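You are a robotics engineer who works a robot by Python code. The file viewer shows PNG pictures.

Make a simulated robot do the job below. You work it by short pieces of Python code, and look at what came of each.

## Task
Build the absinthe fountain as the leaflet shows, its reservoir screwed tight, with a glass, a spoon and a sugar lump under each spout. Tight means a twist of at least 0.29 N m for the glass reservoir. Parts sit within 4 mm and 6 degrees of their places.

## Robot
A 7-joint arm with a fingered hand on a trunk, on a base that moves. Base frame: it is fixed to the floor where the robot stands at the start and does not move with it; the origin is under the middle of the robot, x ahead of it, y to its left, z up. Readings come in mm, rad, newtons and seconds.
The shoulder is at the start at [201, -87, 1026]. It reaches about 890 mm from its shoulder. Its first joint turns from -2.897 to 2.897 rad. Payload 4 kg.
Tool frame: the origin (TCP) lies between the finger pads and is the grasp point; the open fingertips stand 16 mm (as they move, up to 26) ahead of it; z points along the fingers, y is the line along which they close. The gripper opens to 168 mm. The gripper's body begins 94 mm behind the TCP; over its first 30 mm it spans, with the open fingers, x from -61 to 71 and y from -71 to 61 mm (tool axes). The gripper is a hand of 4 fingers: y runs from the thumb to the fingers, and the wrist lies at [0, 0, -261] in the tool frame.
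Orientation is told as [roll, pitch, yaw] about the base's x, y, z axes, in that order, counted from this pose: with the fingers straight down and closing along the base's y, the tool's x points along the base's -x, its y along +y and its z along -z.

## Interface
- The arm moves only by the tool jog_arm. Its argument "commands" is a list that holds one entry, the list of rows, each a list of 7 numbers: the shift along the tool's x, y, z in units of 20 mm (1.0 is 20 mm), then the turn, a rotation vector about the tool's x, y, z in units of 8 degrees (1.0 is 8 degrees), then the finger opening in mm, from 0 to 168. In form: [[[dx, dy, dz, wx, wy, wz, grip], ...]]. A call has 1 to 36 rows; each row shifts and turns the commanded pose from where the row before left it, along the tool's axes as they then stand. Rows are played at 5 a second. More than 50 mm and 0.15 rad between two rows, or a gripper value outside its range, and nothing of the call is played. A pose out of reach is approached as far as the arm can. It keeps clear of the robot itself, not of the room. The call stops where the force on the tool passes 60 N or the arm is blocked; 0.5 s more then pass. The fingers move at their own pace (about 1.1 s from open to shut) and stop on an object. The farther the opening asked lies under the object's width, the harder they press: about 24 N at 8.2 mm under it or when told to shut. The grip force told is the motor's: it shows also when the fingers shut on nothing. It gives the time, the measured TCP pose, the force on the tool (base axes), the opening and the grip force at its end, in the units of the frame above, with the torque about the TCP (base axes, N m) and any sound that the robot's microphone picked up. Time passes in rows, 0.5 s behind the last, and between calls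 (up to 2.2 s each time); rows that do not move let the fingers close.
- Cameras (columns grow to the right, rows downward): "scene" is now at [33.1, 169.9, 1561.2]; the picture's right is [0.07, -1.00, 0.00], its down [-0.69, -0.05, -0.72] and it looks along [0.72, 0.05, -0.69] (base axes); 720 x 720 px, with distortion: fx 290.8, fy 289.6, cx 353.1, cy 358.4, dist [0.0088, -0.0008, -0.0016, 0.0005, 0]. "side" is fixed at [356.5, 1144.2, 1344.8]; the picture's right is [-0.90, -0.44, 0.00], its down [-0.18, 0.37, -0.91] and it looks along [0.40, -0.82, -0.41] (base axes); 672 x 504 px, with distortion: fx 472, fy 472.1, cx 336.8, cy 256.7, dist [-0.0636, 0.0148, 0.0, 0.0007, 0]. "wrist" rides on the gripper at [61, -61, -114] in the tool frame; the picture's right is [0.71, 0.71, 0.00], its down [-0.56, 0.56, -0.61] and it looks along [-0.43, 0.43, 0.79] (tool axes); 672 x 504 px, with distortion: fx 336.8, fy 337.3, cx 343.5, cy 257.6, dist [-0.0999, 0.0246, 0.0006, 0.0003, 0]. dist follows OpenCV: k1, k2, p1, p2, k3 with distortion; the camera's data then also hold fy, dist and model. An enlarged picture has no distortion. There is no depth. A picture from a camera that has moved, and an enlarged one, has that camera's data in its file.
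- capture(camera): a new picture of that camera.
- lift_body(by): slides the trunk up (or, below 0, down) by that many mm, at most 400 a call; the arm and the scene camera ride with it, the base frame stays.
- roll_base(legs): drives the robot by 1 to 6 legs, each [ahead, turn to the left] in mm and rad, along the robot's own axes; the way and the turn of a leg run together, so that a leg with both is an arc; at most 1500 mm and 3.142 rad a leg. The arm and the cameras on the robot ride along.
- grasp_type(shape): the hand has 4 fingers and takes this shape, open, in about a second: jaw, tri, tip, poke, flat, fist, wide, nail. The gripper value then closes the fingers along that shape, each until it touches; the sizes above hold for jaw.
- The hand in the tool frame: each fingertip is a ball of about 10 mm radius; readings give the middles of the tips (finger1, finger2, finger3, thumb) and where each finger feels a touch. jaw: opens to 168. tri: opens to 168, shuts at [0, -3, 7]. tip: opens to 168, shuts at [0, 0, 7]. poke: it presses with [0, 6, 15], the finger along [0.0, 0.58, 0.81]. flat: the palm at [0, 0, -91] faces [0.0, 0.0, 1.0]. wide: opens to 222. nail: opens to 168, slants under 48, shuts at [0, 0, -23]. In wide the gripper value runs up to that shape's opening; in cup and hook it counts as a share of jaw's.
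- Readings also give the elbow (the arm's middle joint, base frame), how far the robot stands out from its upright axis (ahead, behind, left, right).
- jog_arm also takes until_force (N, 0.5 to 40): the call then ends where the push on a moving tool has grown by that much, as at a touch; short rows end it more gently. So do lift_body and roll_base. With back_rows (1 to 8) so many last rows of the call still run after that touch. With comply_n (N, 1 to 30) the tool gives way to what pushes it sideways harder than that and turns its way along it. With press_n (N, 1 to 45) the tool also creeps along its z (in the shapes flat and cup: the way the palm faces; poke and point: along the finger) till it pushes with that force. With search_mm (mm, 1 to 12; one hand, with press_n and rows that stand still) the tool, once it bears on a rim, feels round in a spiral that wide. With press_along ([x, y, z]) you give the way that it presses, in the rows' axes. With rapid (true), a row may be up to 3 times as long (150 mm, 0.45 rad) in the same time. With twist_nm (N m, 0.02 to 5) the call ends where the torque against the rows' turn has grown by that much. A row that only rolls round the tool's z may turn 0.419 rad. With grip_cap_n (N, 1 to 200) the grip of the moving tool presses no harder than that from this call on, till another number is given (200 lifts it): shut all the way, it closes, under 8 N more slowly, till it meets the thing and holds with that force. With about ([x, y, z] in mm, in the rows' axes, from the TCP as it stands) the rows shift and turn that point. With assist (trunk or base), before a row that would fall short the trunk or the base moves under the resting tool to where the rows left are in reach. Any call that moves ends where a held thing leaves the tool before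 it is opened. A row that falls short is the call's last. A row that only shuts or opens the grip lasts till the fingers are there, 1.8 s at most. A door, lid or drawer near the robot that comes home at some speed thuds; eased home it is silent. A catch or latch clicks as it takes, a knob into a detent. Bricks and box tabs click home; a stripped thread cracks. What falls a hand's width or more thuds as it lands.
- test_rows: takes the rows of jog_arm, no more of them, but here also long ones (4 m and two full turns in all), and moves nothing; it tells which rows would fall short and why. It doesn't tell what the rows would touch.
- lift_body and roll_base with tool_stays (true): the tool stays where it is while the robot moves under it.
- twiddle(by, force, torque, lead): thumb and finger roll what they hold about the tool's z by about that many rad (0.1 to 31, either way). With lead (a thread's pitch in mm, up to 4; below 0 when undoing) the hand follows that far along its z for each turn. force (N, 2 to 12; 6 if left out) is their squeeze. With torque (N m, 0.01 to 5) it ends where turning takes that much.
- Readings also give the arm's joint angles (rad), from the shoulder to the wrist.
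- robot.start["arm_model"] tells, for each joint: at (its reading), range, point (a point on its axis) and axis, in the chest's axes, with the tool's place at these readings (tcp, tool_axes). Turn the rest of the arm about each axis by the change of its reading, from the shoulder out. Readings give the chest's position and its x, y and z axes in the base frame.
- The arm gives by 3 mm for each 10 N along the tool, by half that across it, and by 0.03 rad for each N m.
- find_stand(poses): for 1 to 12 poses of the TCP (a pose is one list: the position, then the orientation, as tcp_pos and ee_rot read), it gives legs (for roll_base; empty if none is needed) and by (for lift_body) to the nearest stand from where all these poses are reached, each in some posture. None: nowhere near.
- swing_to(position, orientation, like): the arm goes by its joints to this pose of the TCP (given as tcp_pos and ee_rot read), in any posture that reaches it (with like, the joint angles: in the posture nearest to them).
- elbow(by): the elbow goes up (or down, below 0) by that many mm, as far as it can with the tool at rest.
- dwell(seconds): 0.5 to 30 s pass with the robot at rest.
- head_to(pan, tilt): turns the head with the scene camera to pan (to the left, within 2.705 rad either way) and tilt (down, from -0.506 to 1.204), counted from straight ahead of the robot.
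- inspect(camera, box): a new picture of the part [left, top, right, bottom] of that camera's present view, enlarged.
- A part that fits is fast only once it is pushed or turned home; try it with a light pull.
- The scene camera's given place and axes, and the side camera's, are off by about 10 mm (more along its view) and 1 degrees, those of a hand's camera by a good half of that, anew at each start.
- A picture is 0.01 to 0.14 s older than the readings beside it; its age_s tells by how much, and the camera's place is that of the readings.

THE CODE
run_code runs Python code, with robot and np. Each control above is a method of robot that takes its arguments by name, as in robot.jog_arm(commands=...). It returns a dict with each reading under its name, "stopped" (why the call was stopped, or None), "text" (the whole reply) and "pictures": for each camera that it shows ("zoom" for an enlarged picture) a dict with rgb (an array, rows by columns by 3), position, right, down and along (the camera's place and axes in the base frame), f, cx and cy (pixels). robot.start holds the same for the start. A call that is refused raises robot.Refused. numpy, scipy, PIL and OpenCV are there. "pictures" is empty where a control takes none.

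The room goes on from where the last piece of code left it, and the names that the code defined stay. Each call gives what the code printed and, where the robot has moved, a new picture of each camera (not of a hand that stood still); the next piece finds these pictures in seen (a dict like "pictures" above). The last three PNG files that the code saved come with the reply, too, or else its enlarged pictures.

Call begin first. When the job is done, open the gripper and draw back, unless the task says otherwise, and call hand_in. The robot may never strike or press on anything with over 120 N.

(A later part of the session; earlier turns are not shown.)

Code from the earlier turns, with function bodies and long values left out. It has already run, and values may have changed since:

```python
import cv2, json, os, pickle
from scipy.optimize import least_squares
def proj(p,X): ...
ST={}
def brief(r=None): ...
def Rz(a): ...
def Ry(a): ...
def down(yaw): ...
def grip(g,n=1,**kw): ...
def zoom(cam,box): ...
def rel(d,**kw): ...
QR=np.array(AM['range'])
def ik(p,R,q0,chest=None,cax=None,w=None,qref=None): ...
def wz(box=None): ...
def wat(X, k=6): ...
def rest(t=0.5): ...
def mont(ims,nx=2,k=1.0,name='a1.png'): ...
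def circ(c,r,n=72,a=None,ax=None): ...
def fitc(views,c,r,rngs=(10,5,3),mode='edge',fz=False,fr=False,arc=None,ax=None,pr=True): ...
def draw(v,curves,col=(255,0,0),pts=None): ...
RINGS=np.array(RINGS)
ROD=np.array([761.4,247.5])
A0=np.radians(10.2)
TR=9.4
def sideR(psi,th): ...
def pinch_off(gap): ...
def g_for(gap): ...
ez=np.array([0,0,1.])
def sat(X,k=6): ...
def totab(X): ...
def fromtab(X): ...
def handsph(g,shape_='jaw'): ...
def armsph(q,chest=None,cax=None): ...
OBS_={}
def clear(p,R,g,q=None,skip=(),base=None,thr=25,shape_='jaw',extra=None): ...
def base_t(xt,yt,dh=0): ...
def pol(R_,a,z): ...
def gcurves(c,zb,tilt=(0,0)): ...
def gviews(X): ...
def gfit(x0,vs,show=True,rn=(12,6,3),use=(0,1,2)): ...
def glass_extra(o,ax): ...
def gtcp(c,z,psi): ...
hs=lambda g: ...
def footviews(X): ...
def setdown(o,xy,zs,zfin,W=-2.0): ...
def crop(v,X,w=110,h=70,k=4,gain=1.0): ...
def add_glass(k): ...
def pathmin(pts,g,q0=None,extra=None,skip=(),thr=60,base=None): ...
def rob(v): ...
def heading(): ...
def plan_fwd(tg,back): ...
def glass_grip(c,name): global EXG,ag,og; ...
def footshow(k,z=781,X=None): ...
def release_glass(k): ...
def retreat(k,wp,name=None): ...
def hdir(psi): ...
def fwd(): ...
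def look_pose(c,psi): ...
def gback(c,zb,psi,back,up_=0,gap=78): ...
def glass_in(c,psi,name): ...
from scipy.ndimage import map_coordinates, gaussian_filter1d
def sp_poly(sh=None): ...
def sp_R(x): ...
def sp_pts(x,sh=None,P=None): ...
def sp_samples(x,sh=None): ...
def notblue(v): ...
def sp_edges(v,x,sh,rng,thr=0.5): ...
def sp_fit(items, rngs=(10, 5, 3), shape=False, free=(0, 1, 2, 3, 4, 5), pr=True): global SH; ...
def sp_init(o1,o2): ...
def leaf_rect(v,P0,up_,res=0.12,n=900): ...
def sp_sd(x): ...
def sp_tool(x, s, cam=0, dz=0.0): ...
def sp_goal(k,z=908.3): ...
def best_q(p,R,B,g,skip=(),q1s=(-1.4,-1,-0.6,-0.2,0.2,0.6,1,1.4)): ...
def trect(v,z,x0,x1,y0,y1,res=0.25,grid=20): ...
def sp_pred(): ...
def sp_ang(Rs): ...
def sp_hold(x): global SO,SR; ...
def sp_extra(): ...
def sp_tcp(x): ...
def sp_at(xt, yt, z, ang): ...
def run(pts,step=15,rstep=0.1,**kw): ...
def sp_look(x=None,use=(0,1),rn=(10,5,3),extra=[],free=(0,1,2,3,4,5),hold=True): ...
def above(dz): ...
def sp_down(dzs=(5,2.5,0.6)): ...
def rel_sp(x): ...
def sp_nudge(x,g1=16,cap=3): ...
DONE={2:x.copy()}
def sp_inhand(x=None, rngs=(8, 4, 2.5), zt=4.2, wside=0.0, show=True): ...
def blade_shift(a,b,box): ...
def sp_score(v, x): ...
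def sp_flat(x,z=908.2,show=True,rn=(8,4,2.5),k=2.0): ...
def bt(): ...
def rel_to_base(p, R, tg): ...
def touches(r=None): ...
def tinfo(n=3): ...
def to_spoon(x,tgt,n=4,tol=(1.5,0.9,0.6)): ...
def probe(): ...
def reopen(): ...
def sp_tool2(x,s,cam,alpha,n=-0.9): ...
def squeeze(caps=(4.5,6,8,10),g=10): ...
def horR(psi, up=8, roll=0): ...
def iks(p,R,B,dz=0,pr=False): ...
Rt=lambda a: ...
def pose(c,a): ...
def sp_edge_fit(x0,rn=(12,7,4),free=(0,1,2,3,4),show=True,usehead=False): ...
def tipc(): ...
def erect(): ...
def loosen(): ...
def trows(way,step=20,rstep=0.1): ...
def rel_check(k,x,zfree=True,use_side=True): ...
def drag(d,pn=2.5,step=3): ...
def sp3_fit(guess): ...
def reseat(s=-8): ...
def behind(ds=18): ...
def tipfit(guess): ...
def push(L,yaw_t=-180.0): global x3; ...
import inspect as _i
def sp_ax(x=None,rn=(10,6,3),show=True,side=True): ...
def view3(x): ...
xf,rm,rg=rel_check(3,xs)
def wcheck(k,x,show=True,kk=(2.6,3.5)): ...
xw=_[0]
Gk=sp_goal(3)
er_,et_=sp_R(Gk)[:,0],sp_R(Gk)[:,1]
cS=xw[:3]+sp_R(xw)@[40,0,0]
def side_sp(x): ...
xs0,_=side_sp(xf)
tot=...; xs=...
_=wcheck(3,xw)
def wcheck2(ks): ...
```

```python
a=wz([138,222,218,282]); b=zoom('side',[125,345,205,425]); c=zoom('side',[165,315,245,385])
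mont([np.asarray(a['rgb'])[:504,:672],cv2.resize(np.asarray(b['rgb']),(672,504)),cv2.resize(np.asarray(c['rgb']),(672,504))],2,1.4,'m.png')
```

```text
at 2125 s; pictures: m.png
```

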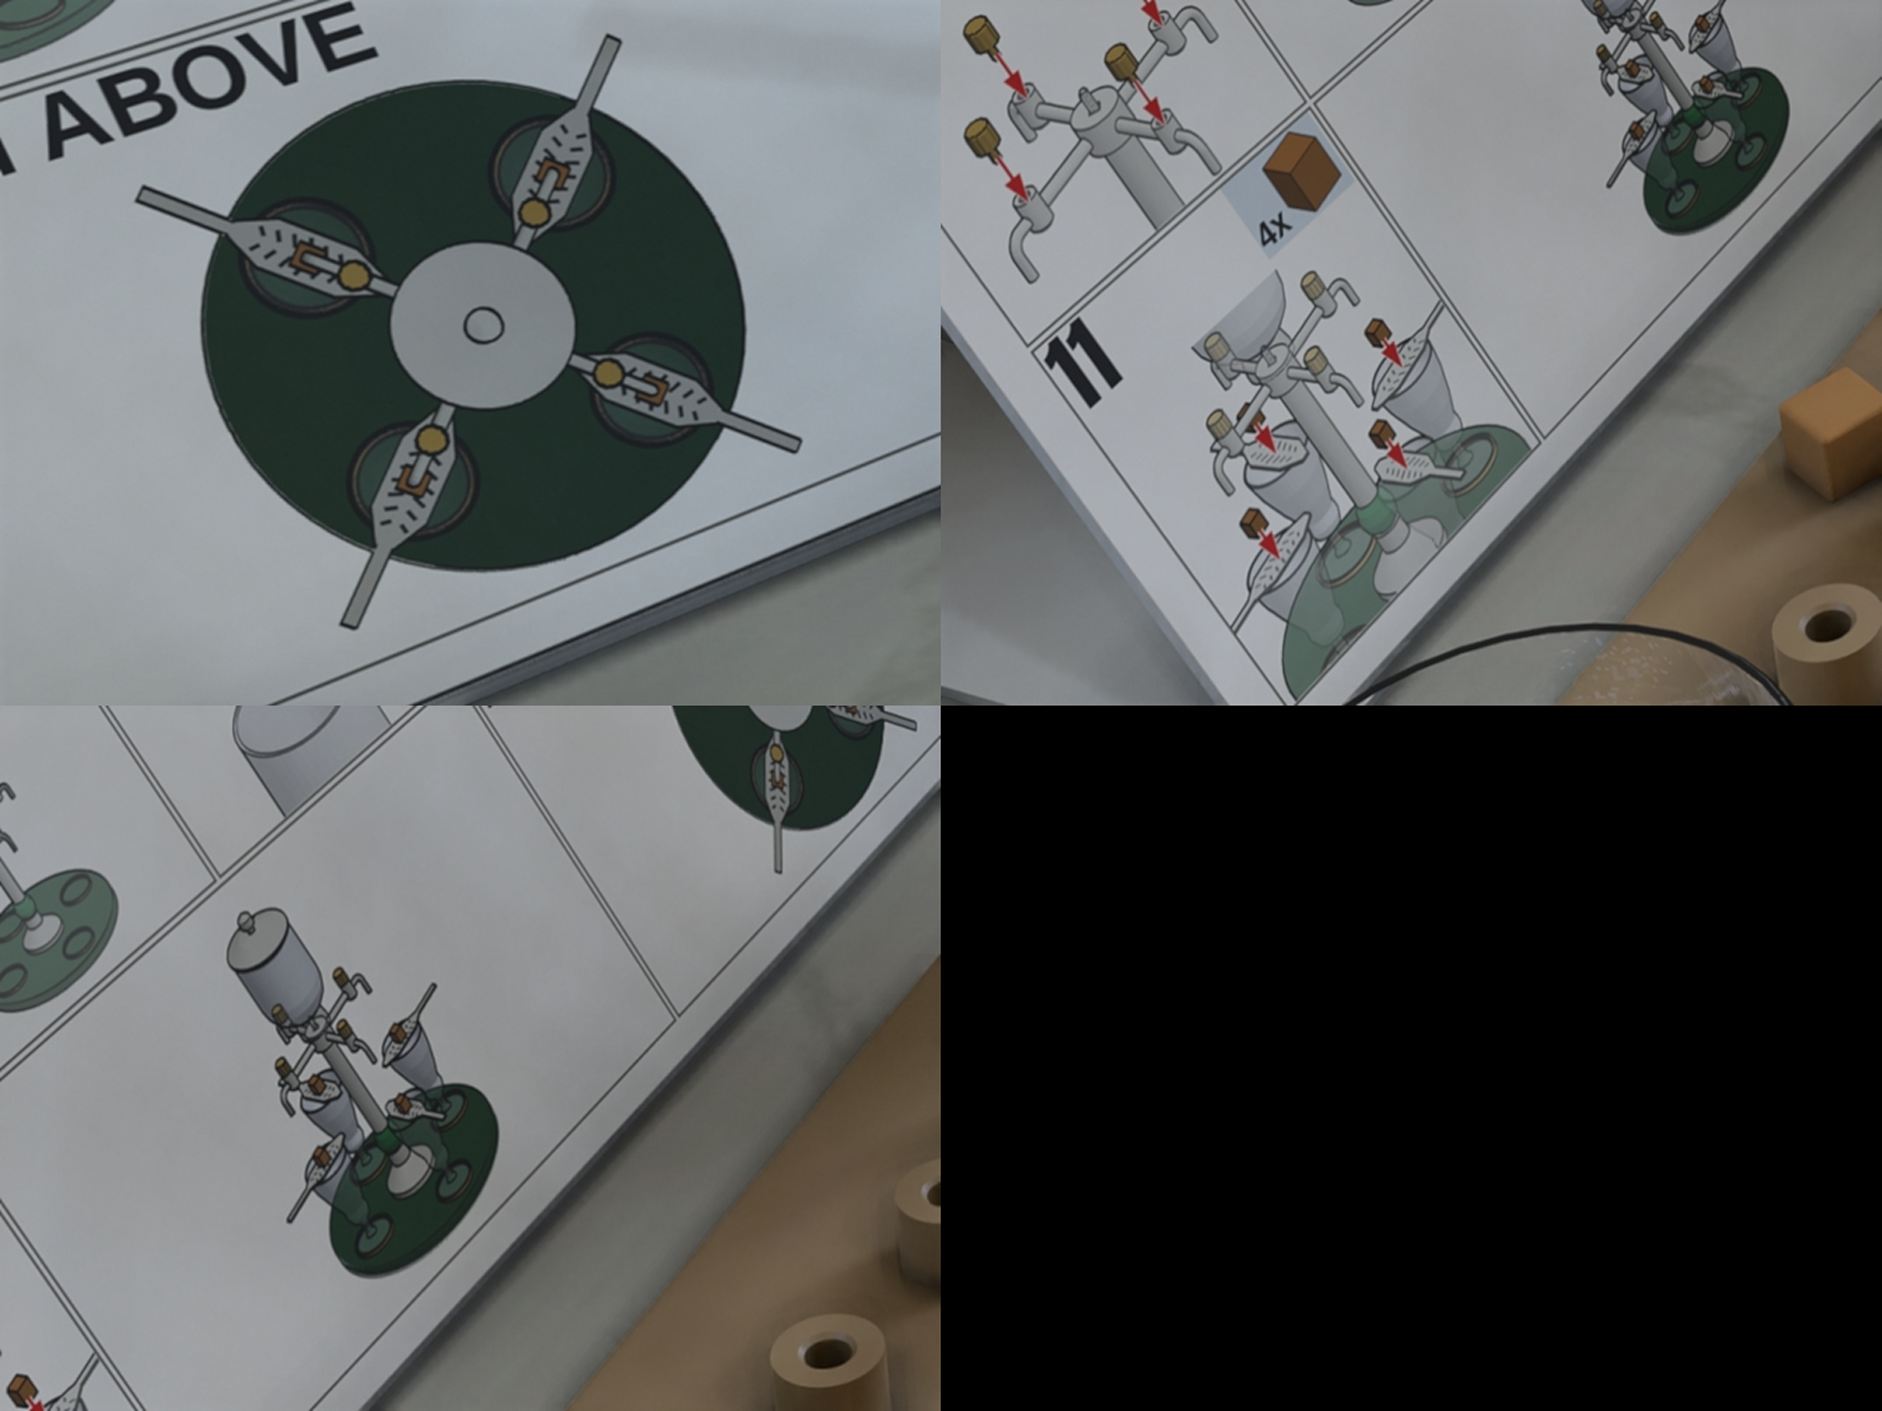

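```python
Rv=horR(-5,-22); pv=fromtab([-110,275,925])
w=[(ST['p'],ST['R']),(ST['p']+hdir(135)*50,ST['R']),(fromtab([-190,280,990]),horR(-20,-10)),(pv,Rv)]
print(pathmin(w,168,thr=80)); trows(w)
```

```text
([(48.1, 'S3', 't1'), (73.9, 'railR', 't2')], np.float64(0.0), array([-0.49,  1.04,  0.37,  1.52, -0.42,  0.1 ,  2.22]))
14
every row is in reach
fingertips at the last pose, as now bent (base frame): [[642.0, 435.0, 984.0], [593.0, 430.0, 862.0], [581.0, 561.0, 862.0], [630.0, 566.0, 983.0]]
at 2125 s; pictures: scene, wrist, side
```

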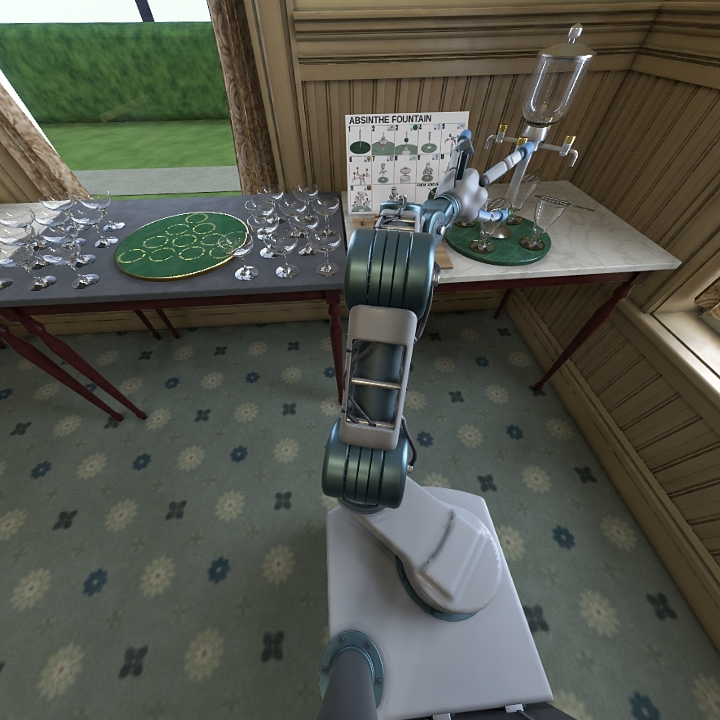

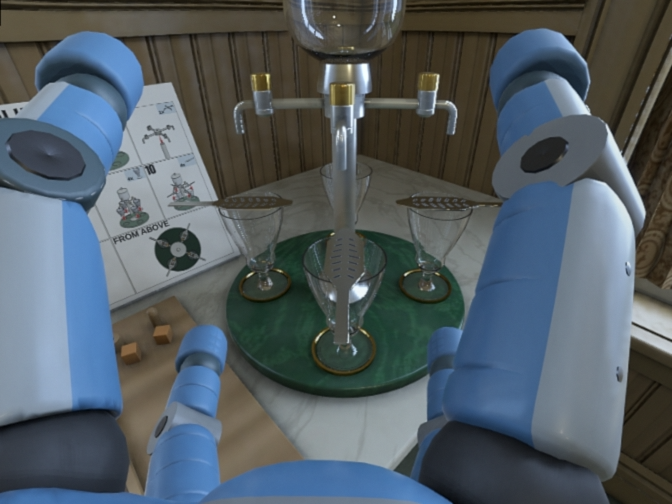

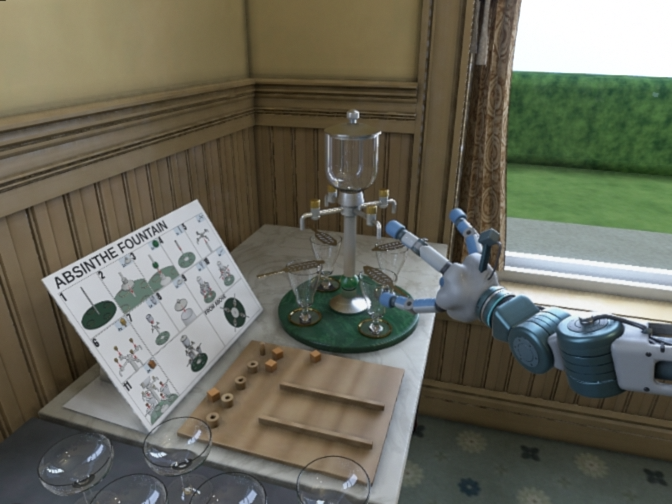

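```python
run(w[1:],step=15,rstep=0.08); rest(0.6); brief()
LU={0:(88.5,229),1:(85.5,268.5),2:(149,376.5),3:(12.5,216)}
ims=[];VW={}
for i,(x_,y_) in LU.items():
    v=wat(fromtab([x_,y_,779]),6); VW[i]=v; ims.append(trect(v,786.3,x_-22,x_+22,y_-22,y_+22,res=0.1,grid=10))
ims2=[trect(sat(fromtab([x_,y_,779]),6),786.3,x_-22,x_+22,y_-22,y_+22,res=0.1,grid=10) for i,(x_,y_) in LU.items()]
mont(ims+ims2,4,1,'m.png')
```

```text
t 2130.2 tcp [603.4 500.3 925.4] rot [-1.048, 0.719, 2.02] F [0.9 0.4 0.3] M [0.01, 0.02, 0.03] w 167.9 gf 0.1 q [-0.53, 1.07, 0.38, 1.5, -0.41, 0.1, 2.22]
at 2130 s; pictures: scene, wrist, side
```

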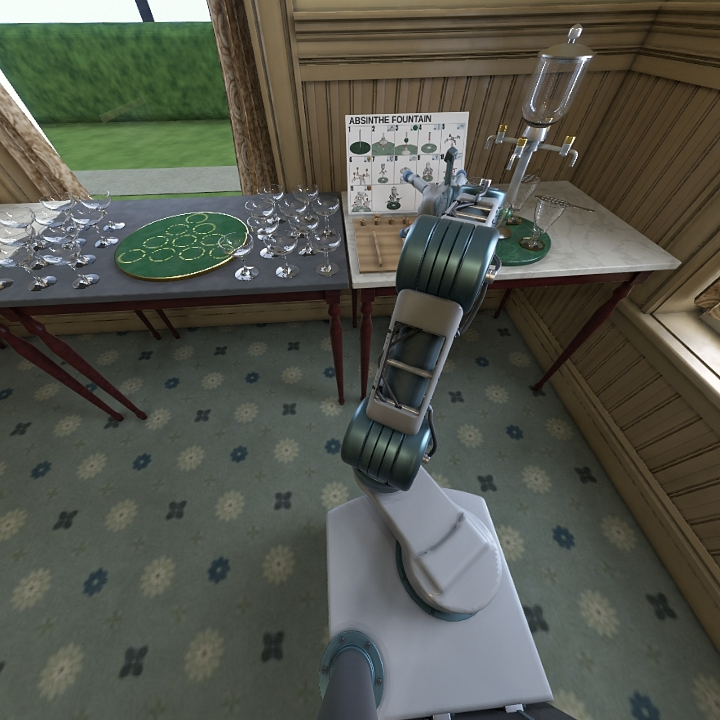

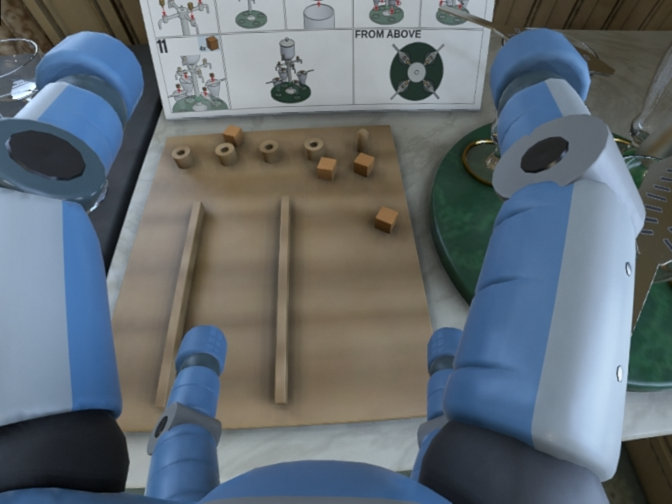

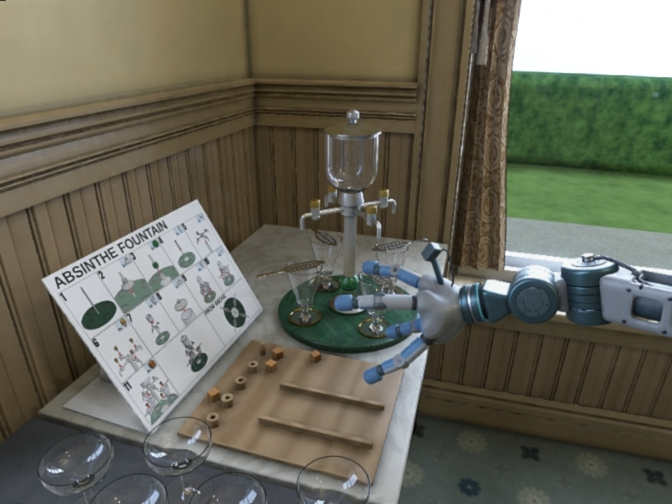

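```python
print([i_.shape for i_ in ims])
from PIL import Image
Image.fromarray(np.vstack([np.hstack([i_[:440,:440] for i_ in ims]),np.hstack([i_[:440,:440] for i_ in ims2])])).save('m.png')
mont([np.asarray(VW[i]['rgb'])[:504,:672] for i in range(4)],2,1.2,'m2.png')
```

```text
[(440, 440, 3), (440, 440, 3), (440, 440, 3), (440, 440, 3)]
at 2130 s; pictures: m.png, m2.png
```

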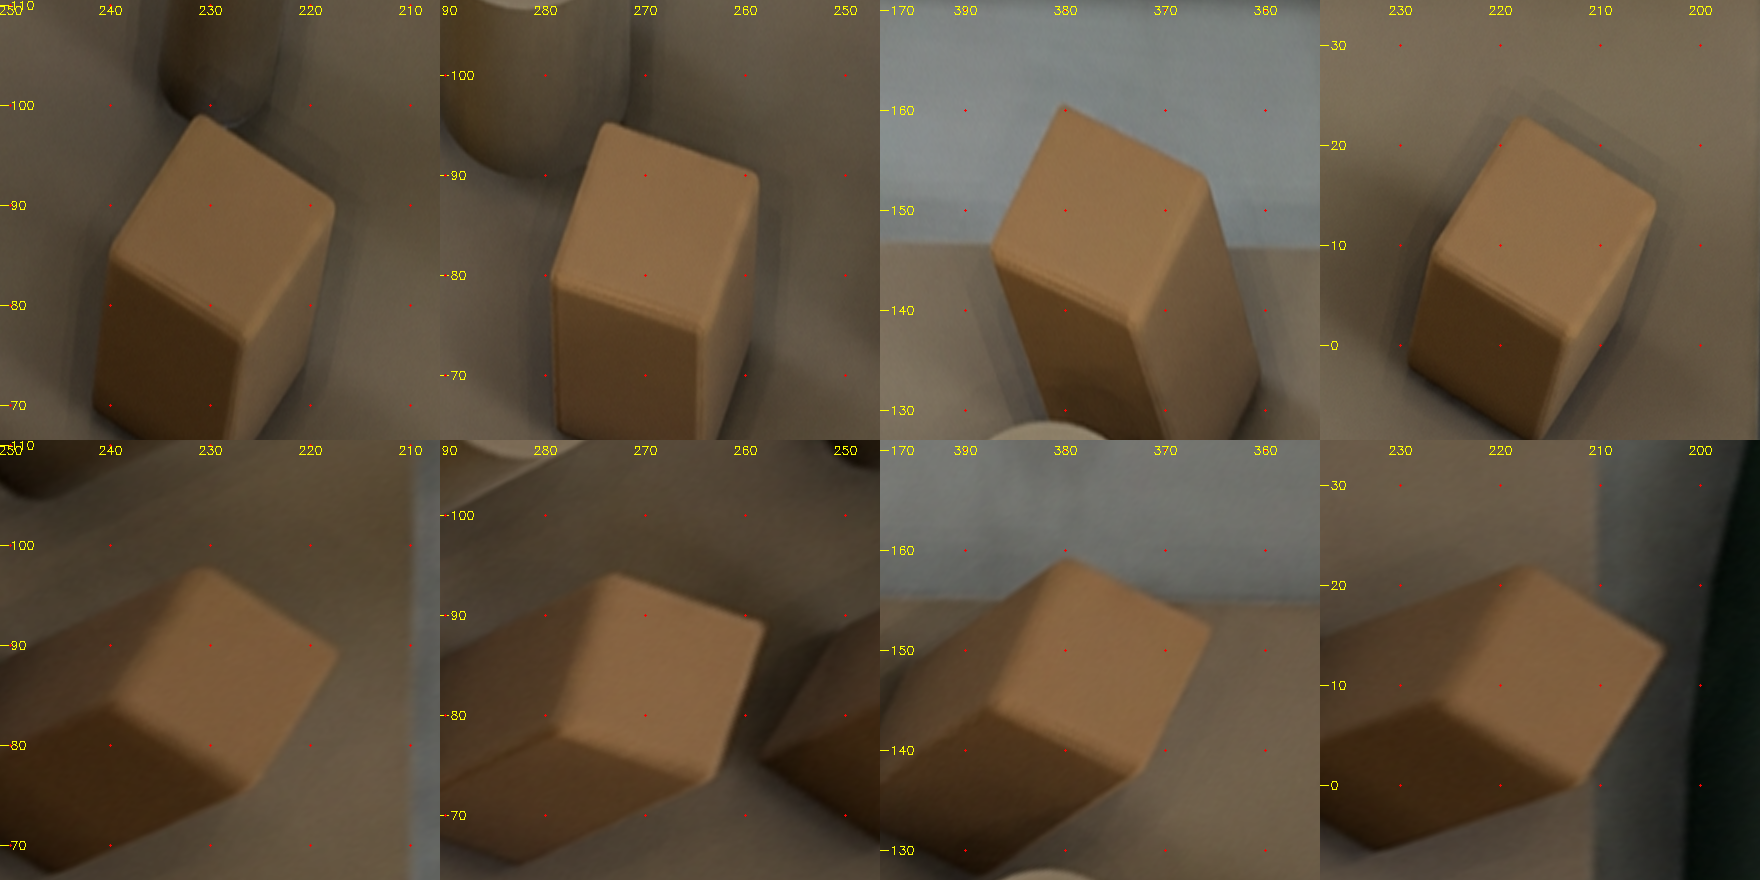

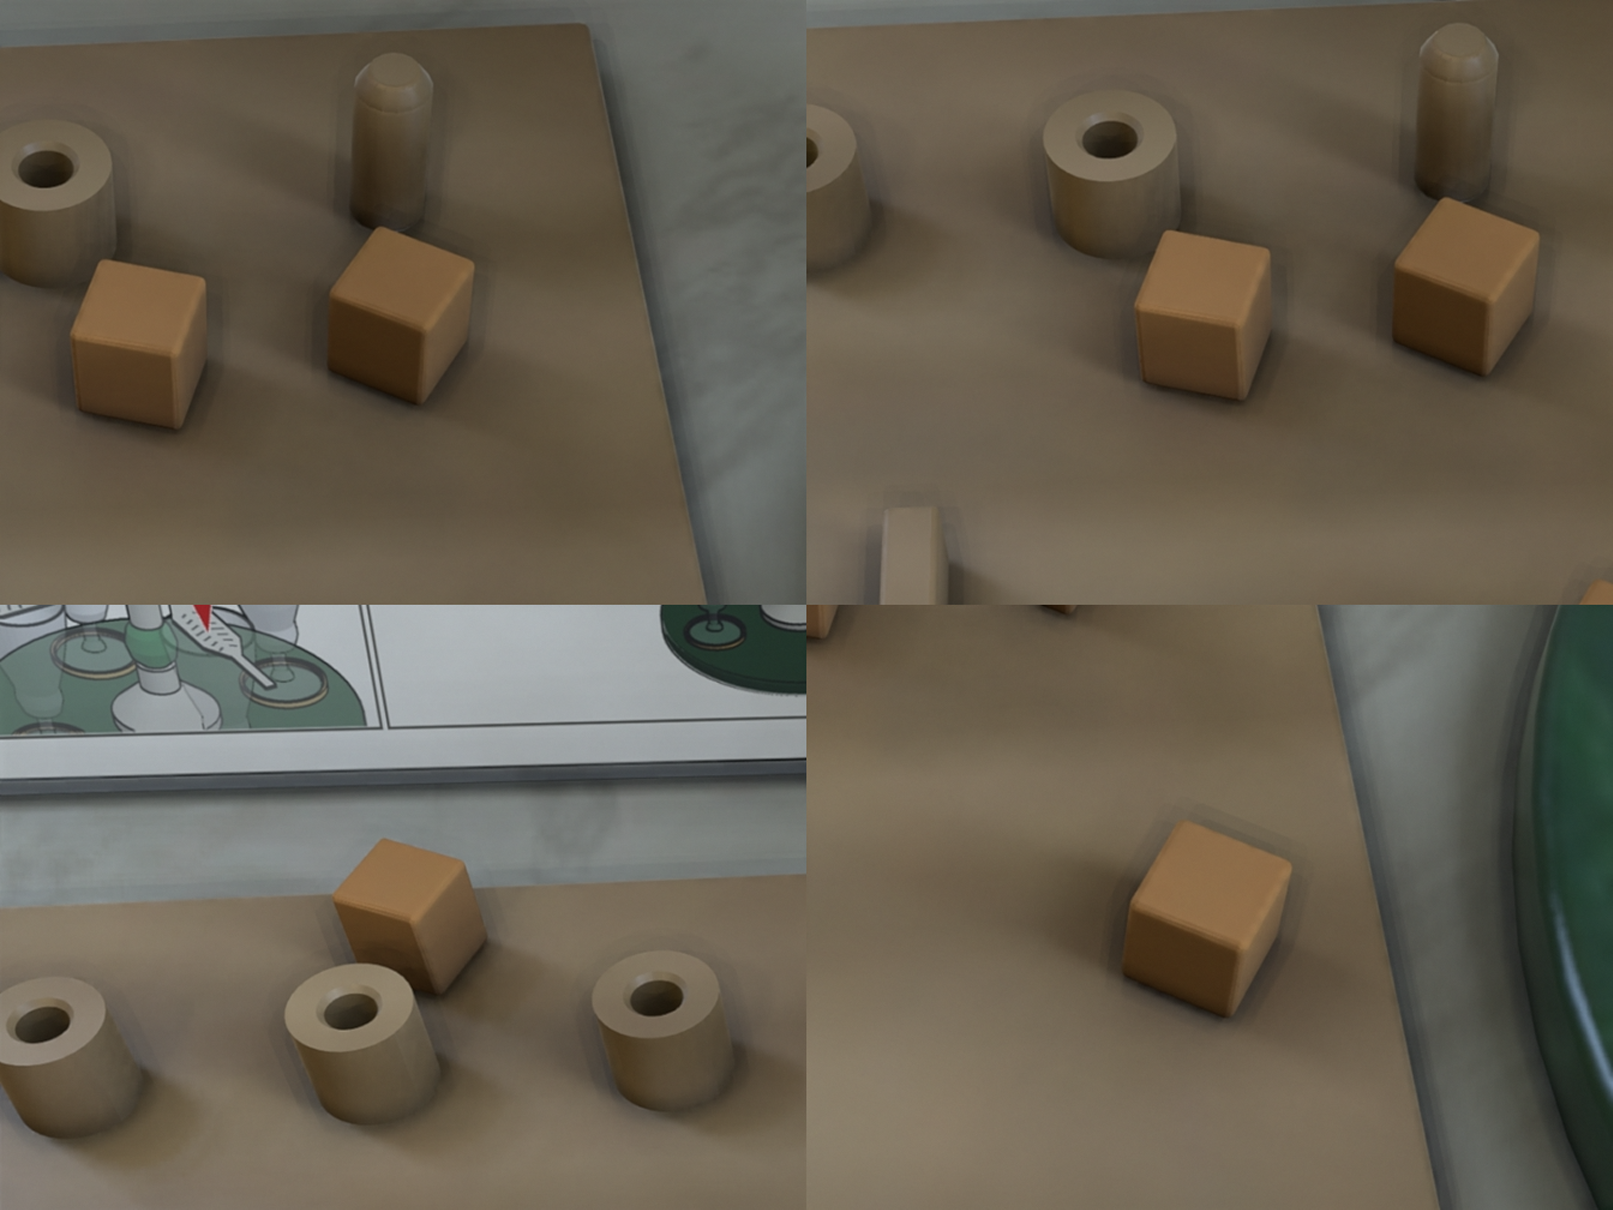

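```python
from scipy.spatial import ConvexHull
LH=8.1; LB=0.9
CORN=np.array([[i,j,k] for i in(-1,1) for j in(-1,1) for k in(-1,1)],float)
def lu_R(x): return sp_R(x)
def lu_c(x,h=None): return x[:3]+(CORN*((LH if h is None else h)-LB))@lu_R(x).T
def lu_sil(v,x,h=None):
    C=lu_c(x,h); u=proj(v,C); hv=ConvexHull(u).vertices; return [(hv[i],hv[(i+1)%len(hv)]) for i in range(len(hv))]
def lu_samp(v,x,S,h=None):
    C=lu_c(x,h); u=proj(v,C); ce=u.mean(0); A=np.array([u[a]*(1-f)+u[b]*f for a,b,f in S]); T=np.array([u[b]-u[a] for a,b,f in S]); T/=np.linalg.norm(T,axis=1)[:,None]
    N=np.c_[T[:,1],-T[:,0]]; N*=np.sign(((A-ce)*N).sum(1))[:,None]
    sc=np.linalg.norm(proj(v,x[:3]+np.array(v['right']))-proj(v,x[:3]))
    return A+N*LB*sc,N,T,sc
def lu_edges(v,x,rng_mm,h=None):
    u=proj(v,lu_c(x,h)); S=[(a,b,f) for a,b in lu_sil(v,x,h) if np.linalg.norm(u[a]-u[b])>8 for f in np.linspace(0.12,0.88,9)]
    A,N,T,sc=lu_samp(v,x,S,h); im=np.asarray(v['rgb']).astype(float); H,W=im.shape[:2]
    ch=(im[...,0]-im[...,2])/(im.sum(2)+25)*400; lum=im.mean(2); blue=(im[...,2]>im[...,0]*1.25+4)
    rng=max(rng_mm*sc,2.5); s=np.arange(-rng-2,rng+2.01,0.25); out=[];So=[]
    for i in range(len(A)):
        P_=A[i]+s[:,None]*N[i]
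        if P_.min()<3 or P_[:,0].max()>W-4 or P_[:,1].max()>H-4: continue
        m=lambda I: np.mean([map_coordinates(I,[P_[:,1]+o*T[i,1],P_[:,0]+o*T[i,0]],order=1) for o in(-2,-1,0,1,2)],0)
        if m(blue.astype(float)).max()>0.5: continue
        c=m(ch); g=-gaussian_filter1d(c,4,order=1); j=8+np.argmax(g[8:-8])
        if g[j]>0.35 and c[max(j-12,0)]>55: out.append((*P_[j],*N[i])); So.append(S[i])
    return So,np.array(out),sc
def lu_fit(vs,x,rngs=(2.5,1.2,0.6),free=(0,1,3),size=False,pr=True,prior=None,wv=None):
    x=np.array(x,float); free=list(free); h=LH
    for rng in rngs:
        E=[(v,*lu_edges(v,x,rng,h)) for v in vs]
        def f(y):
            z=x.copy(); z[free]=y[:len(free)]; hh=y[-1] if size else h; out=[]
            for j,(v,S,e,sc) in enumerate(E):
                if len(S)>2:
                    r_=((lu_samp(v,z,S,hh)[0]-e[:,:2])*e[:,2:]).sum(1)/sc/0.15
                    out.append(np.sign(r_)*np.sqrt(np.log1p(r_**2))*(1 if wv is None else wv[j]))
            if prior is not None: out.append(prior(z))
            return np.concatenate(out)
        y0=np.r_[x[free],[h] if size else []]
        s=least_squares(f,y0,x_scale=np.r_[np.array([1,1,1,.1,.1,.1])[free],[1] if size else []]); x[free]=s.x[:len(free)]
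        if size: h=s.x[-1]
    if pr: print('lump tab',totab(x[:3]),'ang',np.degrees(x[3:]-[A0,0,0]).round(1),'h %.2f'%h,'n',[len(S) for _,S,_,_ in E],'med %.2f'%np.median(np.abs(s.fun)))
    return x
def lu_curves(x):
    C=x[:3]+(CORN*LH)@lu_R(x).T; return [C[[0,1,3,2]],C[[4,5,7,6]],C[[0,1,5,4]],C[[2,3,7,6]]]
LX={}
for i,yw in zip(range(4),(-33,-20,-27,-33)):
    x=np.r_[fromtab([*LU[i],778.2]),A0+np.radians(yw),0,0]; vs=sat(x[:3],6)
    lu_fit([VW[i],vs],x,free=(0,1,2,3),size=True)
    LX[i]=lu_fit([VW[i]],x)
mont([draw(VW[i],lu_curves(LX[i])) for i in range(4)],2,1.2,'m.png')
```

```text
lump tab [ 87.08 228.95 778.78] ang [-32.1   0.    0. ] h 8.58 n [53, 54] med 0.89
lump tab [ 88.69 228.64 778.2 ] ang [-42.3   0.    0. ] h 8.10 n [51] med 0.79
lump tab [ 83.59 269.08 779.74] ang [-17.9   0.    0. ] h 8.45 n [50, 52] med 0.59
lump tab [ 86.01 269.04 778.2 ] ang [-24.9   0.    0. ] h 8.10 n [48] med 0.64
lump tab [148.77 376.63 778.58] ang [-26.3   0.    0. ] h 8.58 n [48, 54] med 0.65
lump tab [150.43 376.6  778.2 ] ang [-26.4   0.    0. ] h 8.10 n [49] med 0.62
lump tab [ 10.69 215.85 779.83] ang [-32.5   0.    0. ] h 8.38 n [54, 53] med 0.58
lump tab [ 12.52 215.39 778.2 ] ang [-37.9   0.    0. ] h 8.10 n [54] med 1.19
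at 2130 s; pictures: m.png
```

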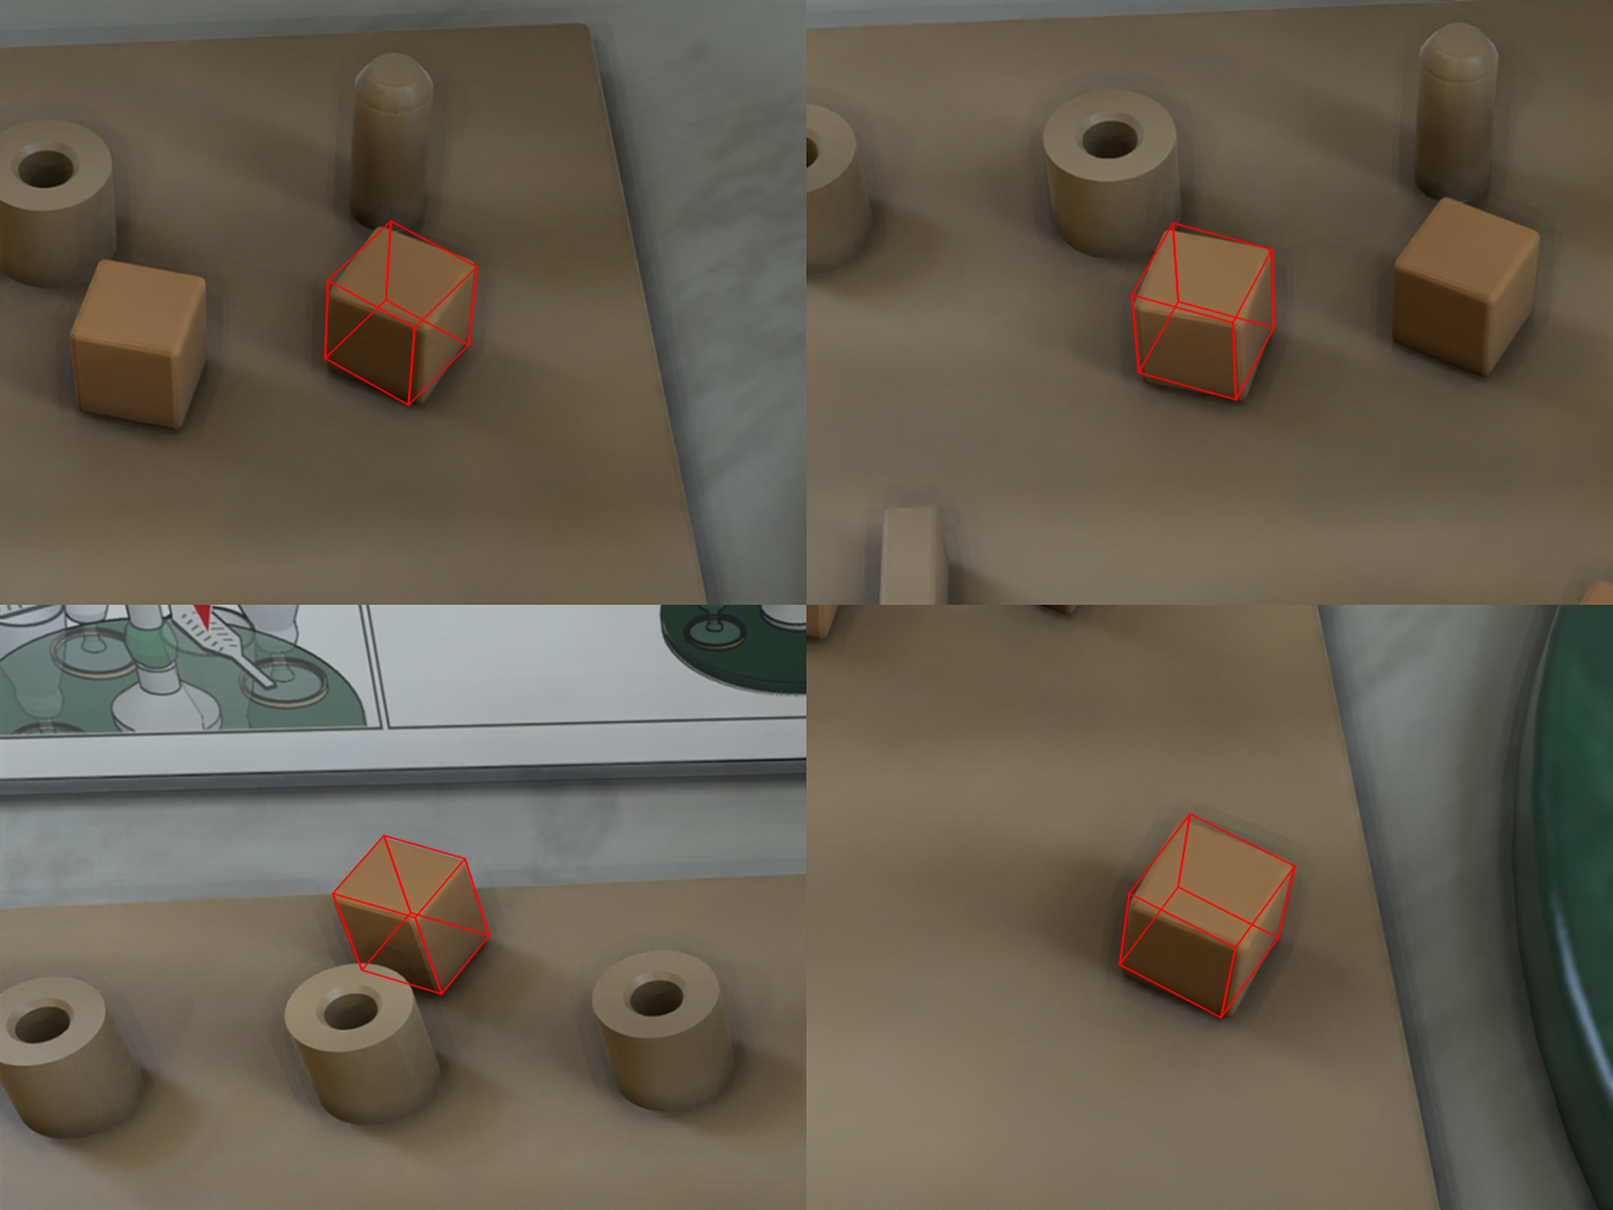

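```python
LH=8.45
for i,yw in zip(range(4),(-33,-20,-27,-33)):
    x=np.r_[fromtab([*LU[i],778.3]),A0+np.radians(yw),0,0]
    LX[i]=lu_fit([VW[i]],x,rngs=(3,1.5,0.7))
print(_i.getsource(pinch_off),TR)
def topR(psi,th): return Rz(psi)@Ry(-th)@down(3*np.pi/4)
def poff(gap,top):
    o=pinch_off(gap).copy()
    if top: o[:2]*=-1
    return o
def lpose(X,psi_t,th,gap,top):
    R=(topR if top else sideR)(A0+np.radians(psi_t),np.radians(th)); return np.array(X,float)-R@poff(gap,top),R
def clear2(p,R,g,skip=(),thr=40,notips=()):
    S,N=handsph(g); X=np.array(p)+S[:,:3]@R.T; out=[]
    for k,f in OBS_.items():
        if k in skip: continue
        d=f(X)-S[:,3]
        if k in notips: d=np.where([n[0]=='t' for n in N],99,d)
        i=np.argmin(d)
        if d[i]<thr: out.append((round(float(d[i]),1),k,N[i]))
    return sorted(out)[:4]
for top in (0,1):
  for th in (35,42,48,55):
    print('--- top',top,'th',th)
    for k,ps in ((3,-45),(2,-45),(1,45),(0,45)):
        p,R=lpose(sp_goal(k,908.2+12)[:3],ps,th,13,top); print(' place',k,clear2(p,R,g_for(20),notips=('S%d'%k,'G%d'%k),thr=35))
    for i in range(4):
        ps=np.degrees(LX[i][3]-A0); p,R=lpose(np.r_[LX[i][:2],782.3],ps,th,26,top); print(' pick',i,clear2(p,R,g_for(26),skip=('lump%d'%i,),notips=('tray',),thr=15))
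```

```text
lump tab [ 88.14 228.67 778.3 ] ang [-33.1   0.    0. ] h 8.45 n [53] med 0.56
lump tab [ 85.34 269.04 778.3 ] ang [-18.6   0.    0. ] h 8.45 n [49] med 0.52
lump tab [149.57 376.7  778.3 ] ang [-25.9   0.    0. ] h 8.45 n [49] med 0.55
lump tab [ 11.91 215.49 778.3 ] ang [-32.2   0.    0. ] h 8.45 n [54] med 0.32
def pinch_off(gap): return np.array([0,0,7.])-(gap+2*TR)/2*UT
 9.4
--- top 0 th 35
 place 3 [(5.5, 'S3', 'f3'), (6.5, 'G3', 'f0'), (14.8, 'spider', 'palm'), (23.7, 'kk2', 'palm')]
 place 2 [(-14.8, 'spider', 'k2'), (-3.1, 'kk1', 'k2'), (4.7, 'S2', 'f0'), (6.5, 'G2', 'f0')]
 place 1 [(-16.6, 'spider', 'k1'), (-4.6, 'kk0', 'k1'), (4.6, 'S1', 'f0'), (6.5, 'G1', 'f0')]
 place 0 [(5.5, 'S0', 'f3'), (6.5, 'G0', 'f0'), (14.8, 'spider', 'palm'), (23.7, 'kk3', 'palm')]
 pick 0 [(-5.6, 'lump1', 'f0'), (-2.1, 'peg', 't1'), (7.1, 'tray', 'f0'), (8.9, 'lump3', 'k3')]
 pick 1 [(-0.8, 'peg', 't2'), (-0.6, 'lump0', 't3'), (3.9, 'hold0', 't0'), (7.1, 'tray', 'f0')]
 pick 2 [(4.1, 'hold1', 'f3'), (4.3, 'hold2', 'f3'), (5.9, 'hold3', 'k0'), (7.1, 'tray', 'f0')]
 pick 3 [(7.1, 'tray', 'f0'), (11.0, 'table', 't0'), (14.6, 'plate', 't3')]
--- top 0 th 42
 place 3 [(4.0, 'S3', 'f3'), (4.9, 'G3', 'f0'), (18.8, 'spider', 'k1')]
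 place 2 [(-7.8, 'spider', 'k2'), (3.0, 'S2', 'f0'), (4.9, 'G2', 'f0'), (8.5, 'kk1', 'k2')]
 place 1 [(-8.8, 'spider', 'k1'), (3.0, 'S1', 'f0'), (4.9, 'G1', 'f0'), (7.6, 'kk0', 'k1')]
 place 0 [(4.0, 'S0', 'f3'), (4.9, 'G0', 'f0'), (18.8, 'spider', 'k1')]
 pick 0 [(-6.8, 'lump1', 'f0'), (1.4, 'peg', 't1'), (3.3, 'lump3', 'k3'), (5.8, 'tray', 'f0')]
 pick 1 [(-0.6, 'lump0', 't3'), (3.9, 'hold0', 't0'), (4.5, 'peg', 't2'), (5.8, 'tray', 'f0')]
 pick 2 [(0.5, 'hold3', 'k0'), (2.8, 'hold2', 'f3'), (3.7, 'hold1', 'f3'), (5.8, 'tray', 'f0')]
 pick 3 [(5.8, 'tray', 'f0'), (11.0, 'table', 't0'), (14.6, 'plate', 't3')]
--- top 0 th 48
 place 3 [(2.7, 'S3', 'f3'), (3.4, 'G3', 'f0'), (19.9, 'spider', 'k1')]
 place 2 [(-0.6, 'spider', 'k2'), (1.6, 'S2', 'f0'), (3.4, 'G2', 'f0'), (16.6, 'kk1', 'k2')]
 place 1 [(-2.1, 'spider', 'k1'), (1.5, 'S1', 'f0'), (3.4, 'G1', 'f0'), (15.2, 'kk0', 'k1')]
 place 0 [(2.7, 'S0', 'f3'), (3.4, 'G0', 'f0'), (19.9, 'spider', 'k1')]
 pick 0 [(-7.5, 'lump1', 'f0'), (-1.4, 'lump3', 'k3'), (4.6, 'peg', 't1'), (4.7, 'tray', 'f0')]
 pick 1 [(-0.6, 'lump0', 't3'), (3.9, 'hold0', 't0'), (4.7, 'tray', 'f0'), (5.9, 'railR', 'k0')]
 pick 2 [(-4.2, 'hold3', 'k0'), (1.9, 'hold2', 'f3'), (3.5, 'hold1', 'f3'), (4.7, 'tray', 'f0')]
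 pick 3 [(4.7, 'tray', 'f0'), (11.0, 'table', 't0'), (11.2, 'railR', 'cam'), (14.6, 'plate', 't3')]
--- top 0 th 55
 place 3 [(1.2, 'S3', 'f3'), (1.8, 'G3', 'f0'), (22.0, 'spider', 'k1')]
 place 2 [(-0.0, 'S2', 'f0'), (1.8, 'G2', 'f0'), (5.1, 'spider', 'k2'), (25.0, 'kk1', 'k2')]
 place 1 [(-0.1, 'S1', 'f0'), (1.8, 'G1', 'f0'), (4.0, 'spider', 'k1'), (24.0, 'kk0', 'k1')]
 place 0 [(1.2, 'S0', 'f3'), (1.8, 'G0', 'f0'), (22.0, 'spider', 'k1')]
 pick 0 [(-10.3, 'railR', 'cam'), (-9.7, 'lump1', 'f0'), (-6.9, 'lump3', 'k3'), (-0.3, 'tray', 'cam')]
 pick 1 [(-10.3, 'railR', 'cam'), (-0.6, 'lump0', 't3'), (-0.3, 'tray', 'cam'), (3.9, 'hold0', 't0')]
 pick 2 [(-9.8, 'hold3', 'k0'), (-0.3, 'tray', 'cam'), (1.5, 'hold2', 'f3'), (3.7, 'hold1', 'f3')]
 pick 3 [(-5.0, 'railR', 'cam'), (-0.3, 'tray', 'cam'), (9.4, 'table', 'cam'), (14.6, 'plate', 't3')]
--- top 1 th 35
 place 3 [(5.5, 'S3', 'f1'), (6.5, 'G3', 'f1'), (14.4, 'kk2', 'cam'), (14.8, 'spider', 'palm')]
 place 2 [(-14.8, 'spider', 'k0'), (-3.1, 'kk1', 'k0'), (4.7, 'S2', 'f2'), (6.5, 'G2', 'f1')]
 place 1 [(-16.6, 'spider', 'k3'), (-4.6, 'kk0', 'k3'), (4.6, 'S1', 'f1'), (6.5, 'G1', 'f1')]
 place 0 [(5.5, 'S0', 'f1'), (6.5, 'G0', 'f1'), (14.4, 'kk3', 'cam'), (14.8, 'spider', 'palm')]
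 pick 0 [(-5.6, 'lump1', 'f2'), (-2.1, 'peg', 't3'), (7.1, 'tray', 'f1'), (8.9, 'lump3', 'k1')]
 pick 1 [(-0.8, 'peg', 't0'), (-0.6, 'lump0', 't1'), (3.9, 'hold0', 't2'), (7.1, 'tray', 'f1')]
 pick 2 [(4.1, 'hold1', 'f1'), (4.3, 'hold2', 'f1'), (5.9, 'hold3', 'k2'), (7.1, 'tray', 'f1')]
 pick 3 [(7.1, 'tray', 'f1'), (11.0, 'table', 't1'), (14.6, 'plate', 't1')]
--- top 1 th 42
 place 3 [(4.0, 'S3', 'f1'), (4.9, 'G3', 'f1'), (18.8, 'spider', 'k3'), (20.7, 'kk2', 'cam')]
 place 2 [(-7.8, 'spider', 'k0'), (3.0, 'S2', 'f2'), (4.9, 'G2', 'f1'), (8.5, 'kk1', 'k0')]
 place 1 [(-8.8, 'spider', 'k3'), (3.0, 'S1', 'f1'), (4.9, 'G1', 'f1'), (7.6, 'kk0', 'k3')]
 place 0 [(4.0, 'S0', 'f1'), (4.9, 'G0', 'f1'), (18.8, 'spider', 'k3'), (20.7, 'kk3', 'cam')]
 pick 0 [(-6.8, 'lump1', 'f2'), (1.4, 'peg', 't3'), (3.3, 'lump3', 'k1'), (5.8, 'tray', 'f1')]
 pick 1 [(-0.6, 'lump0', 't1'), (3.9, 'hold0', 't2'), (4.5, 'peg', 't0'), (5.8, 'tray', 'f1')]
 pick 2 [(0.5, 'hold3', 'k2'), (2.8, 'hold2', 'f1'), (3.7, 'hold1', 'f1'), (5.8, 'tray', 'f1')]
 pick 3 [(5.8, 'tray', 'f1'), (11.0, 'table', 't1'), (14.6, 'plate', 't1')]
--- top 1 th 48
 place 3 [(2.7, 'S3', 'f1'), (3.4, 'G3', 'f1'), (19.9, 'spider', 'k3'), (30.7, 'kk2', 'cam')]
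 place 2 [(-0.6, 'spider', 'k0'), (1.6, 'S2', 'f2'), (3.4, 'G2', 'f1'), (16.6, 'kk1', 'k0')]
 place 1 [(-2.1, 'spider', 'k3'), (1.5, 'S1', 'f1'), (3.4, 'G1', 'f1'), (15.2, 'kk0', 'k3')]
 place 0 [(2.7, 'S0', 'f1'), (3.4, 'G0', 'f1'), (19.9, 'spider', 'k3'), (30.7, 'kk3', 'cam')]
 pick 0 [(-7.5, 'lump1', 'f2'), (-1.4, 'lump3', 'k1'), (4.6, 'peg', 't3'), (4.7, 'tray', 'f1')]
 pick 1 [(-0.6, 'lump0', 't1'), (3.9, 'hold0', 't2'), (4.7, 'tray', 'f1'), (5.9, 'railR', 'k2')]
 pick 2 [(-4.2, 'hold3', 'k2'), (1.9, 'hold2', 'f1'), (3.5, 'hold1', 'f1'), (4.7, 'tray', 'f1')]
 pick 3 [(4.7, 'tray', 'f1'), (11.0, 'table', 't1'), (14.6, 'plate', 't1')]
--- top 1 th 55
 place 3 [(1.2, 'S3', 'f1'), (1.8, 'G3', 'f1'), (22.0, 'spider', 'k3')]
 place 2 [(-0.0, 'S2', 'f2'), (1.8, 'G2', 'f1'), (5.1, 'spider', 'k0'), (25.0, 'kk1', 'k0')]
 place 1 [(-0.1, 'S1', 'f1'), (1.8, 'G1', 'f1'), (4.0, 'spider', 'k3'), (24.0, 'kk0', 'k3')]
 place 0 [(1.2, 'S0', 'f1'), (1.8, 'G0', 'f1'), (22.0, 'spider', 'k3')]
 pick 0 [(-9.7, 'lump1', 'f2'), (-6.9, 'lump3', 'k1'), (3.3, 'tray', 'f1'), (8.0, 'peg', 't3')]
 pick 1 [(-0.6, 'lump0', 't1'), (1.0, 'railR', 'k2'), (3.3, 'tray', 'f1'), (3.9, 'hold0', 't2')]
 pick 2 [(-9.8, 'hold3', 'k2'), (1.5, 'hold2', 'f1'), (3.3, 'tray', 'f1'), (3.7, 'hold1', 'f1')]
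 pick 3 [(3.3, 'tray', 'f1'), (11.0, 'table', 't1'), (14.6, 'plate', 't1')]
at 2130 s; pictures: none, as the robot has not moved
```

```python
def boxsd(x,h=8.4):
    R_=lu_R(x); c=x[:3].copy()
    def f(X):
        q=np.abs((X-c)@R_)-h; return np.linalg.norm(np.maximum(q,0),axis=1)+np.minimum(q.max(1),0)
    return f
for i in range(4): OBS_['lump%d'%i]=boxsd(LX[i].copy())
ARMN=('fore','upper','link1','j5','j6','elbow','shoulder','wrist')
def chest_at(B,cz): return np.array([B[0],B[1],cz]),Rz(B[2]).T
def armclear(q,B,cz):
    S2,N2=armsph(q,*chest_at(B,cz)); best=(200,'')
    for k,f in OBS_.items():
        d=f(S2[:,:3])-S2[:,3]; i=np.argmin(d)
        if d[i]<best[0]: best=(round(float(d[i])),k+':'+N2[i])
    return best
def search(p,R,B,cz,q1s=(-1.2,-0.5,0.2,1.0),q7s=(-2.2,0,2.2)):
    out=[]
    for q1 in q1s:
        for q7 in q7s:
            w=np.array(p)-R[:,2]*261; j1=B[:2]+60*np.array([np.cos(B[2]),np.sin(B[2])]); j2=j1+170*np.array([np.cos(B[2]-q1),np.sin(B[2]-q1)])
            q0=np.array([q1,-(np.arctan2(*(w[:2]-j2)[::-1])-B[2])-q1,0.5,1.4,0,0.8,q7])
            q,e=ik(np.array(p,float),R,q0,*chest_at(B,cz),w=[10,1,0,0,1,0,0])
            if e<1:
                m=float(np.min(np.minimum(q-QR[:,0],QR[:,1]-q))); c=armclear(q,B,cz); out.append((round(min(m,0.5)*100+min(c[0],60)),round(m,2),c,np.round(q,2).tolist())); break
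    out.sort(key=lambda t:-t[0]); return out[0] if out else None
import time; t0=time.time()
PS={3:-45,2:-135,1:135,0:45}
for k in (2,1):
    for top in (0,1):
        p,R=lpose(sp_goal(k,920.2)[:3],PS[k],40,13,top)
        print('place',k,'top',top,clear2(p,R,g_for(20),notips=('S%d'%k,'G%d'%k),thr=45))
        for xt,yt in ([(-480,400),(-560,400),(-480,130),(-480,0)] if k==2 else [(-480,130),(-480,0),(-480,-100),(-480,-190),(-560,-190)]):
            print('   ',xt,yt,search(p,R,base_t(xt,yt),1100))
print(time.time()-t0)
```

```text
place 2 top 0 [(5.1, 'S2', 'f3'), (5.3, 'G2', 'f0'), (18.2, 'spider', 'k1'), (34.5, 'kk1', 'palm')]
    -480 400 None
    -560 400 None
    -480 130 None
    -480 0 None
place 2 top 1 [(5.1, 'S2', 'f1'), (5.3, 'G2', 'f1'), (18.2, 'kk1', 'cam'), (18.2, 'spider', 'k3')]
    -480 400 None
    -560 400 None
    -480 130 None
    -480 0 None
place 1 top 0 [(4.9, 'S1', 'f3'), (5.3, 'G1', 'f0'), (18.2, 'spider', 'k1'), (34.5, 'kk0', 'palm')]
    -480 130 (-77, 0.0, (-77, 'res:elbow'), [0.41, 0.03, 1.13, 0.73, 0.54, 2.01, 2.13])
    -480 0 (-43, 0.04, (-47, 'res:elbow'), [0.19, 0.01, 1.02, 1.0, 1.16, 1.97, 1.69])
    -480 -100 (-27, 0.0, (-27, 'res:elbow'), [-0.1, 0.18, 1.01, 1.05, 1.39, 2.01, 1.56])
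    -480 -190 None
    -560 -190 None
place 1 top 1 [(4.9, 'S1', 'f1'), (5.3, 'G1', 'f1'), (18.2, 'kk0', 'cam'), (18.2, 'spider', 'k3')]
    -480 130 (-77, 0.0, (-77, 'res:elbow'), [0.41, 0.03, 1.13, 0.73, 0.54, 2.01, -1.02])
    -480 0 (-77, 0.0, (-77, 'res:elbow'), [-0.39, 0.83, 1.13, 0.73, 0.55, 2.01, -1.02])
    -480 -100 None
    -480 -190 None
    -560 -190 None
34.70513725280762
at 2130 s; pictures: none, as the robot has not moved
```

```python
vs=sat(pol(80,45,1005),6)
cv_=[circ(pol(78,45,z),r_) for z,r_ in ((1016,10),(1036,10))]+[circ(pol(115,45,995),4.3)]
# rectify on the vertical plane of the BL arm
Rr=np.arange(140,20,-0.15); Zz=np.arange(1065,980,-0.15); RR,ZZ=np.meshgrid(Rr,Zz)
W=np.stack([ROD[0]+RR*np.cos(A0+np.pi/4),ROD[1]+RR*np.sin(A0+np.pi/4),ZZ],-1).reshape(-1,3)
uv=proj(vs,W).reshape(RR.shape+(2,)).astype(np.float32); im=cv2.remap(np.asarray(vs['rgb']).astype(np.uint8),uv[...,0],uv[...,1],cv2.INTER_CUBIC)
im=np.clip(im.astype(float)*1.5,0,255).astype(np.uint8)
sd=OBS_['spider'](W).reshape(RR.shape); im[np.abs(sd)<0.12]=[255,0,0]
for z in range(990,1061,10): cv2.putText(im,str(z),(2,int((1065-z)/0.15)+4),0,0.4,(255,255,0),1); cv2.line(im,(40,int((1065-z)/0.15)),(50,int((1065-z)/0.15)),(255,255,0),1)
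for r_ in range(30,140,10): cv2.putText(im,str(r_),(int((140-r_)/0.15)-8,560),0,0.4,(255,255,0),1)
Image.fromarray(im).resize((1600,1134)).save('m.png')
```

```text
at 2130 s; pictures: m.png
```

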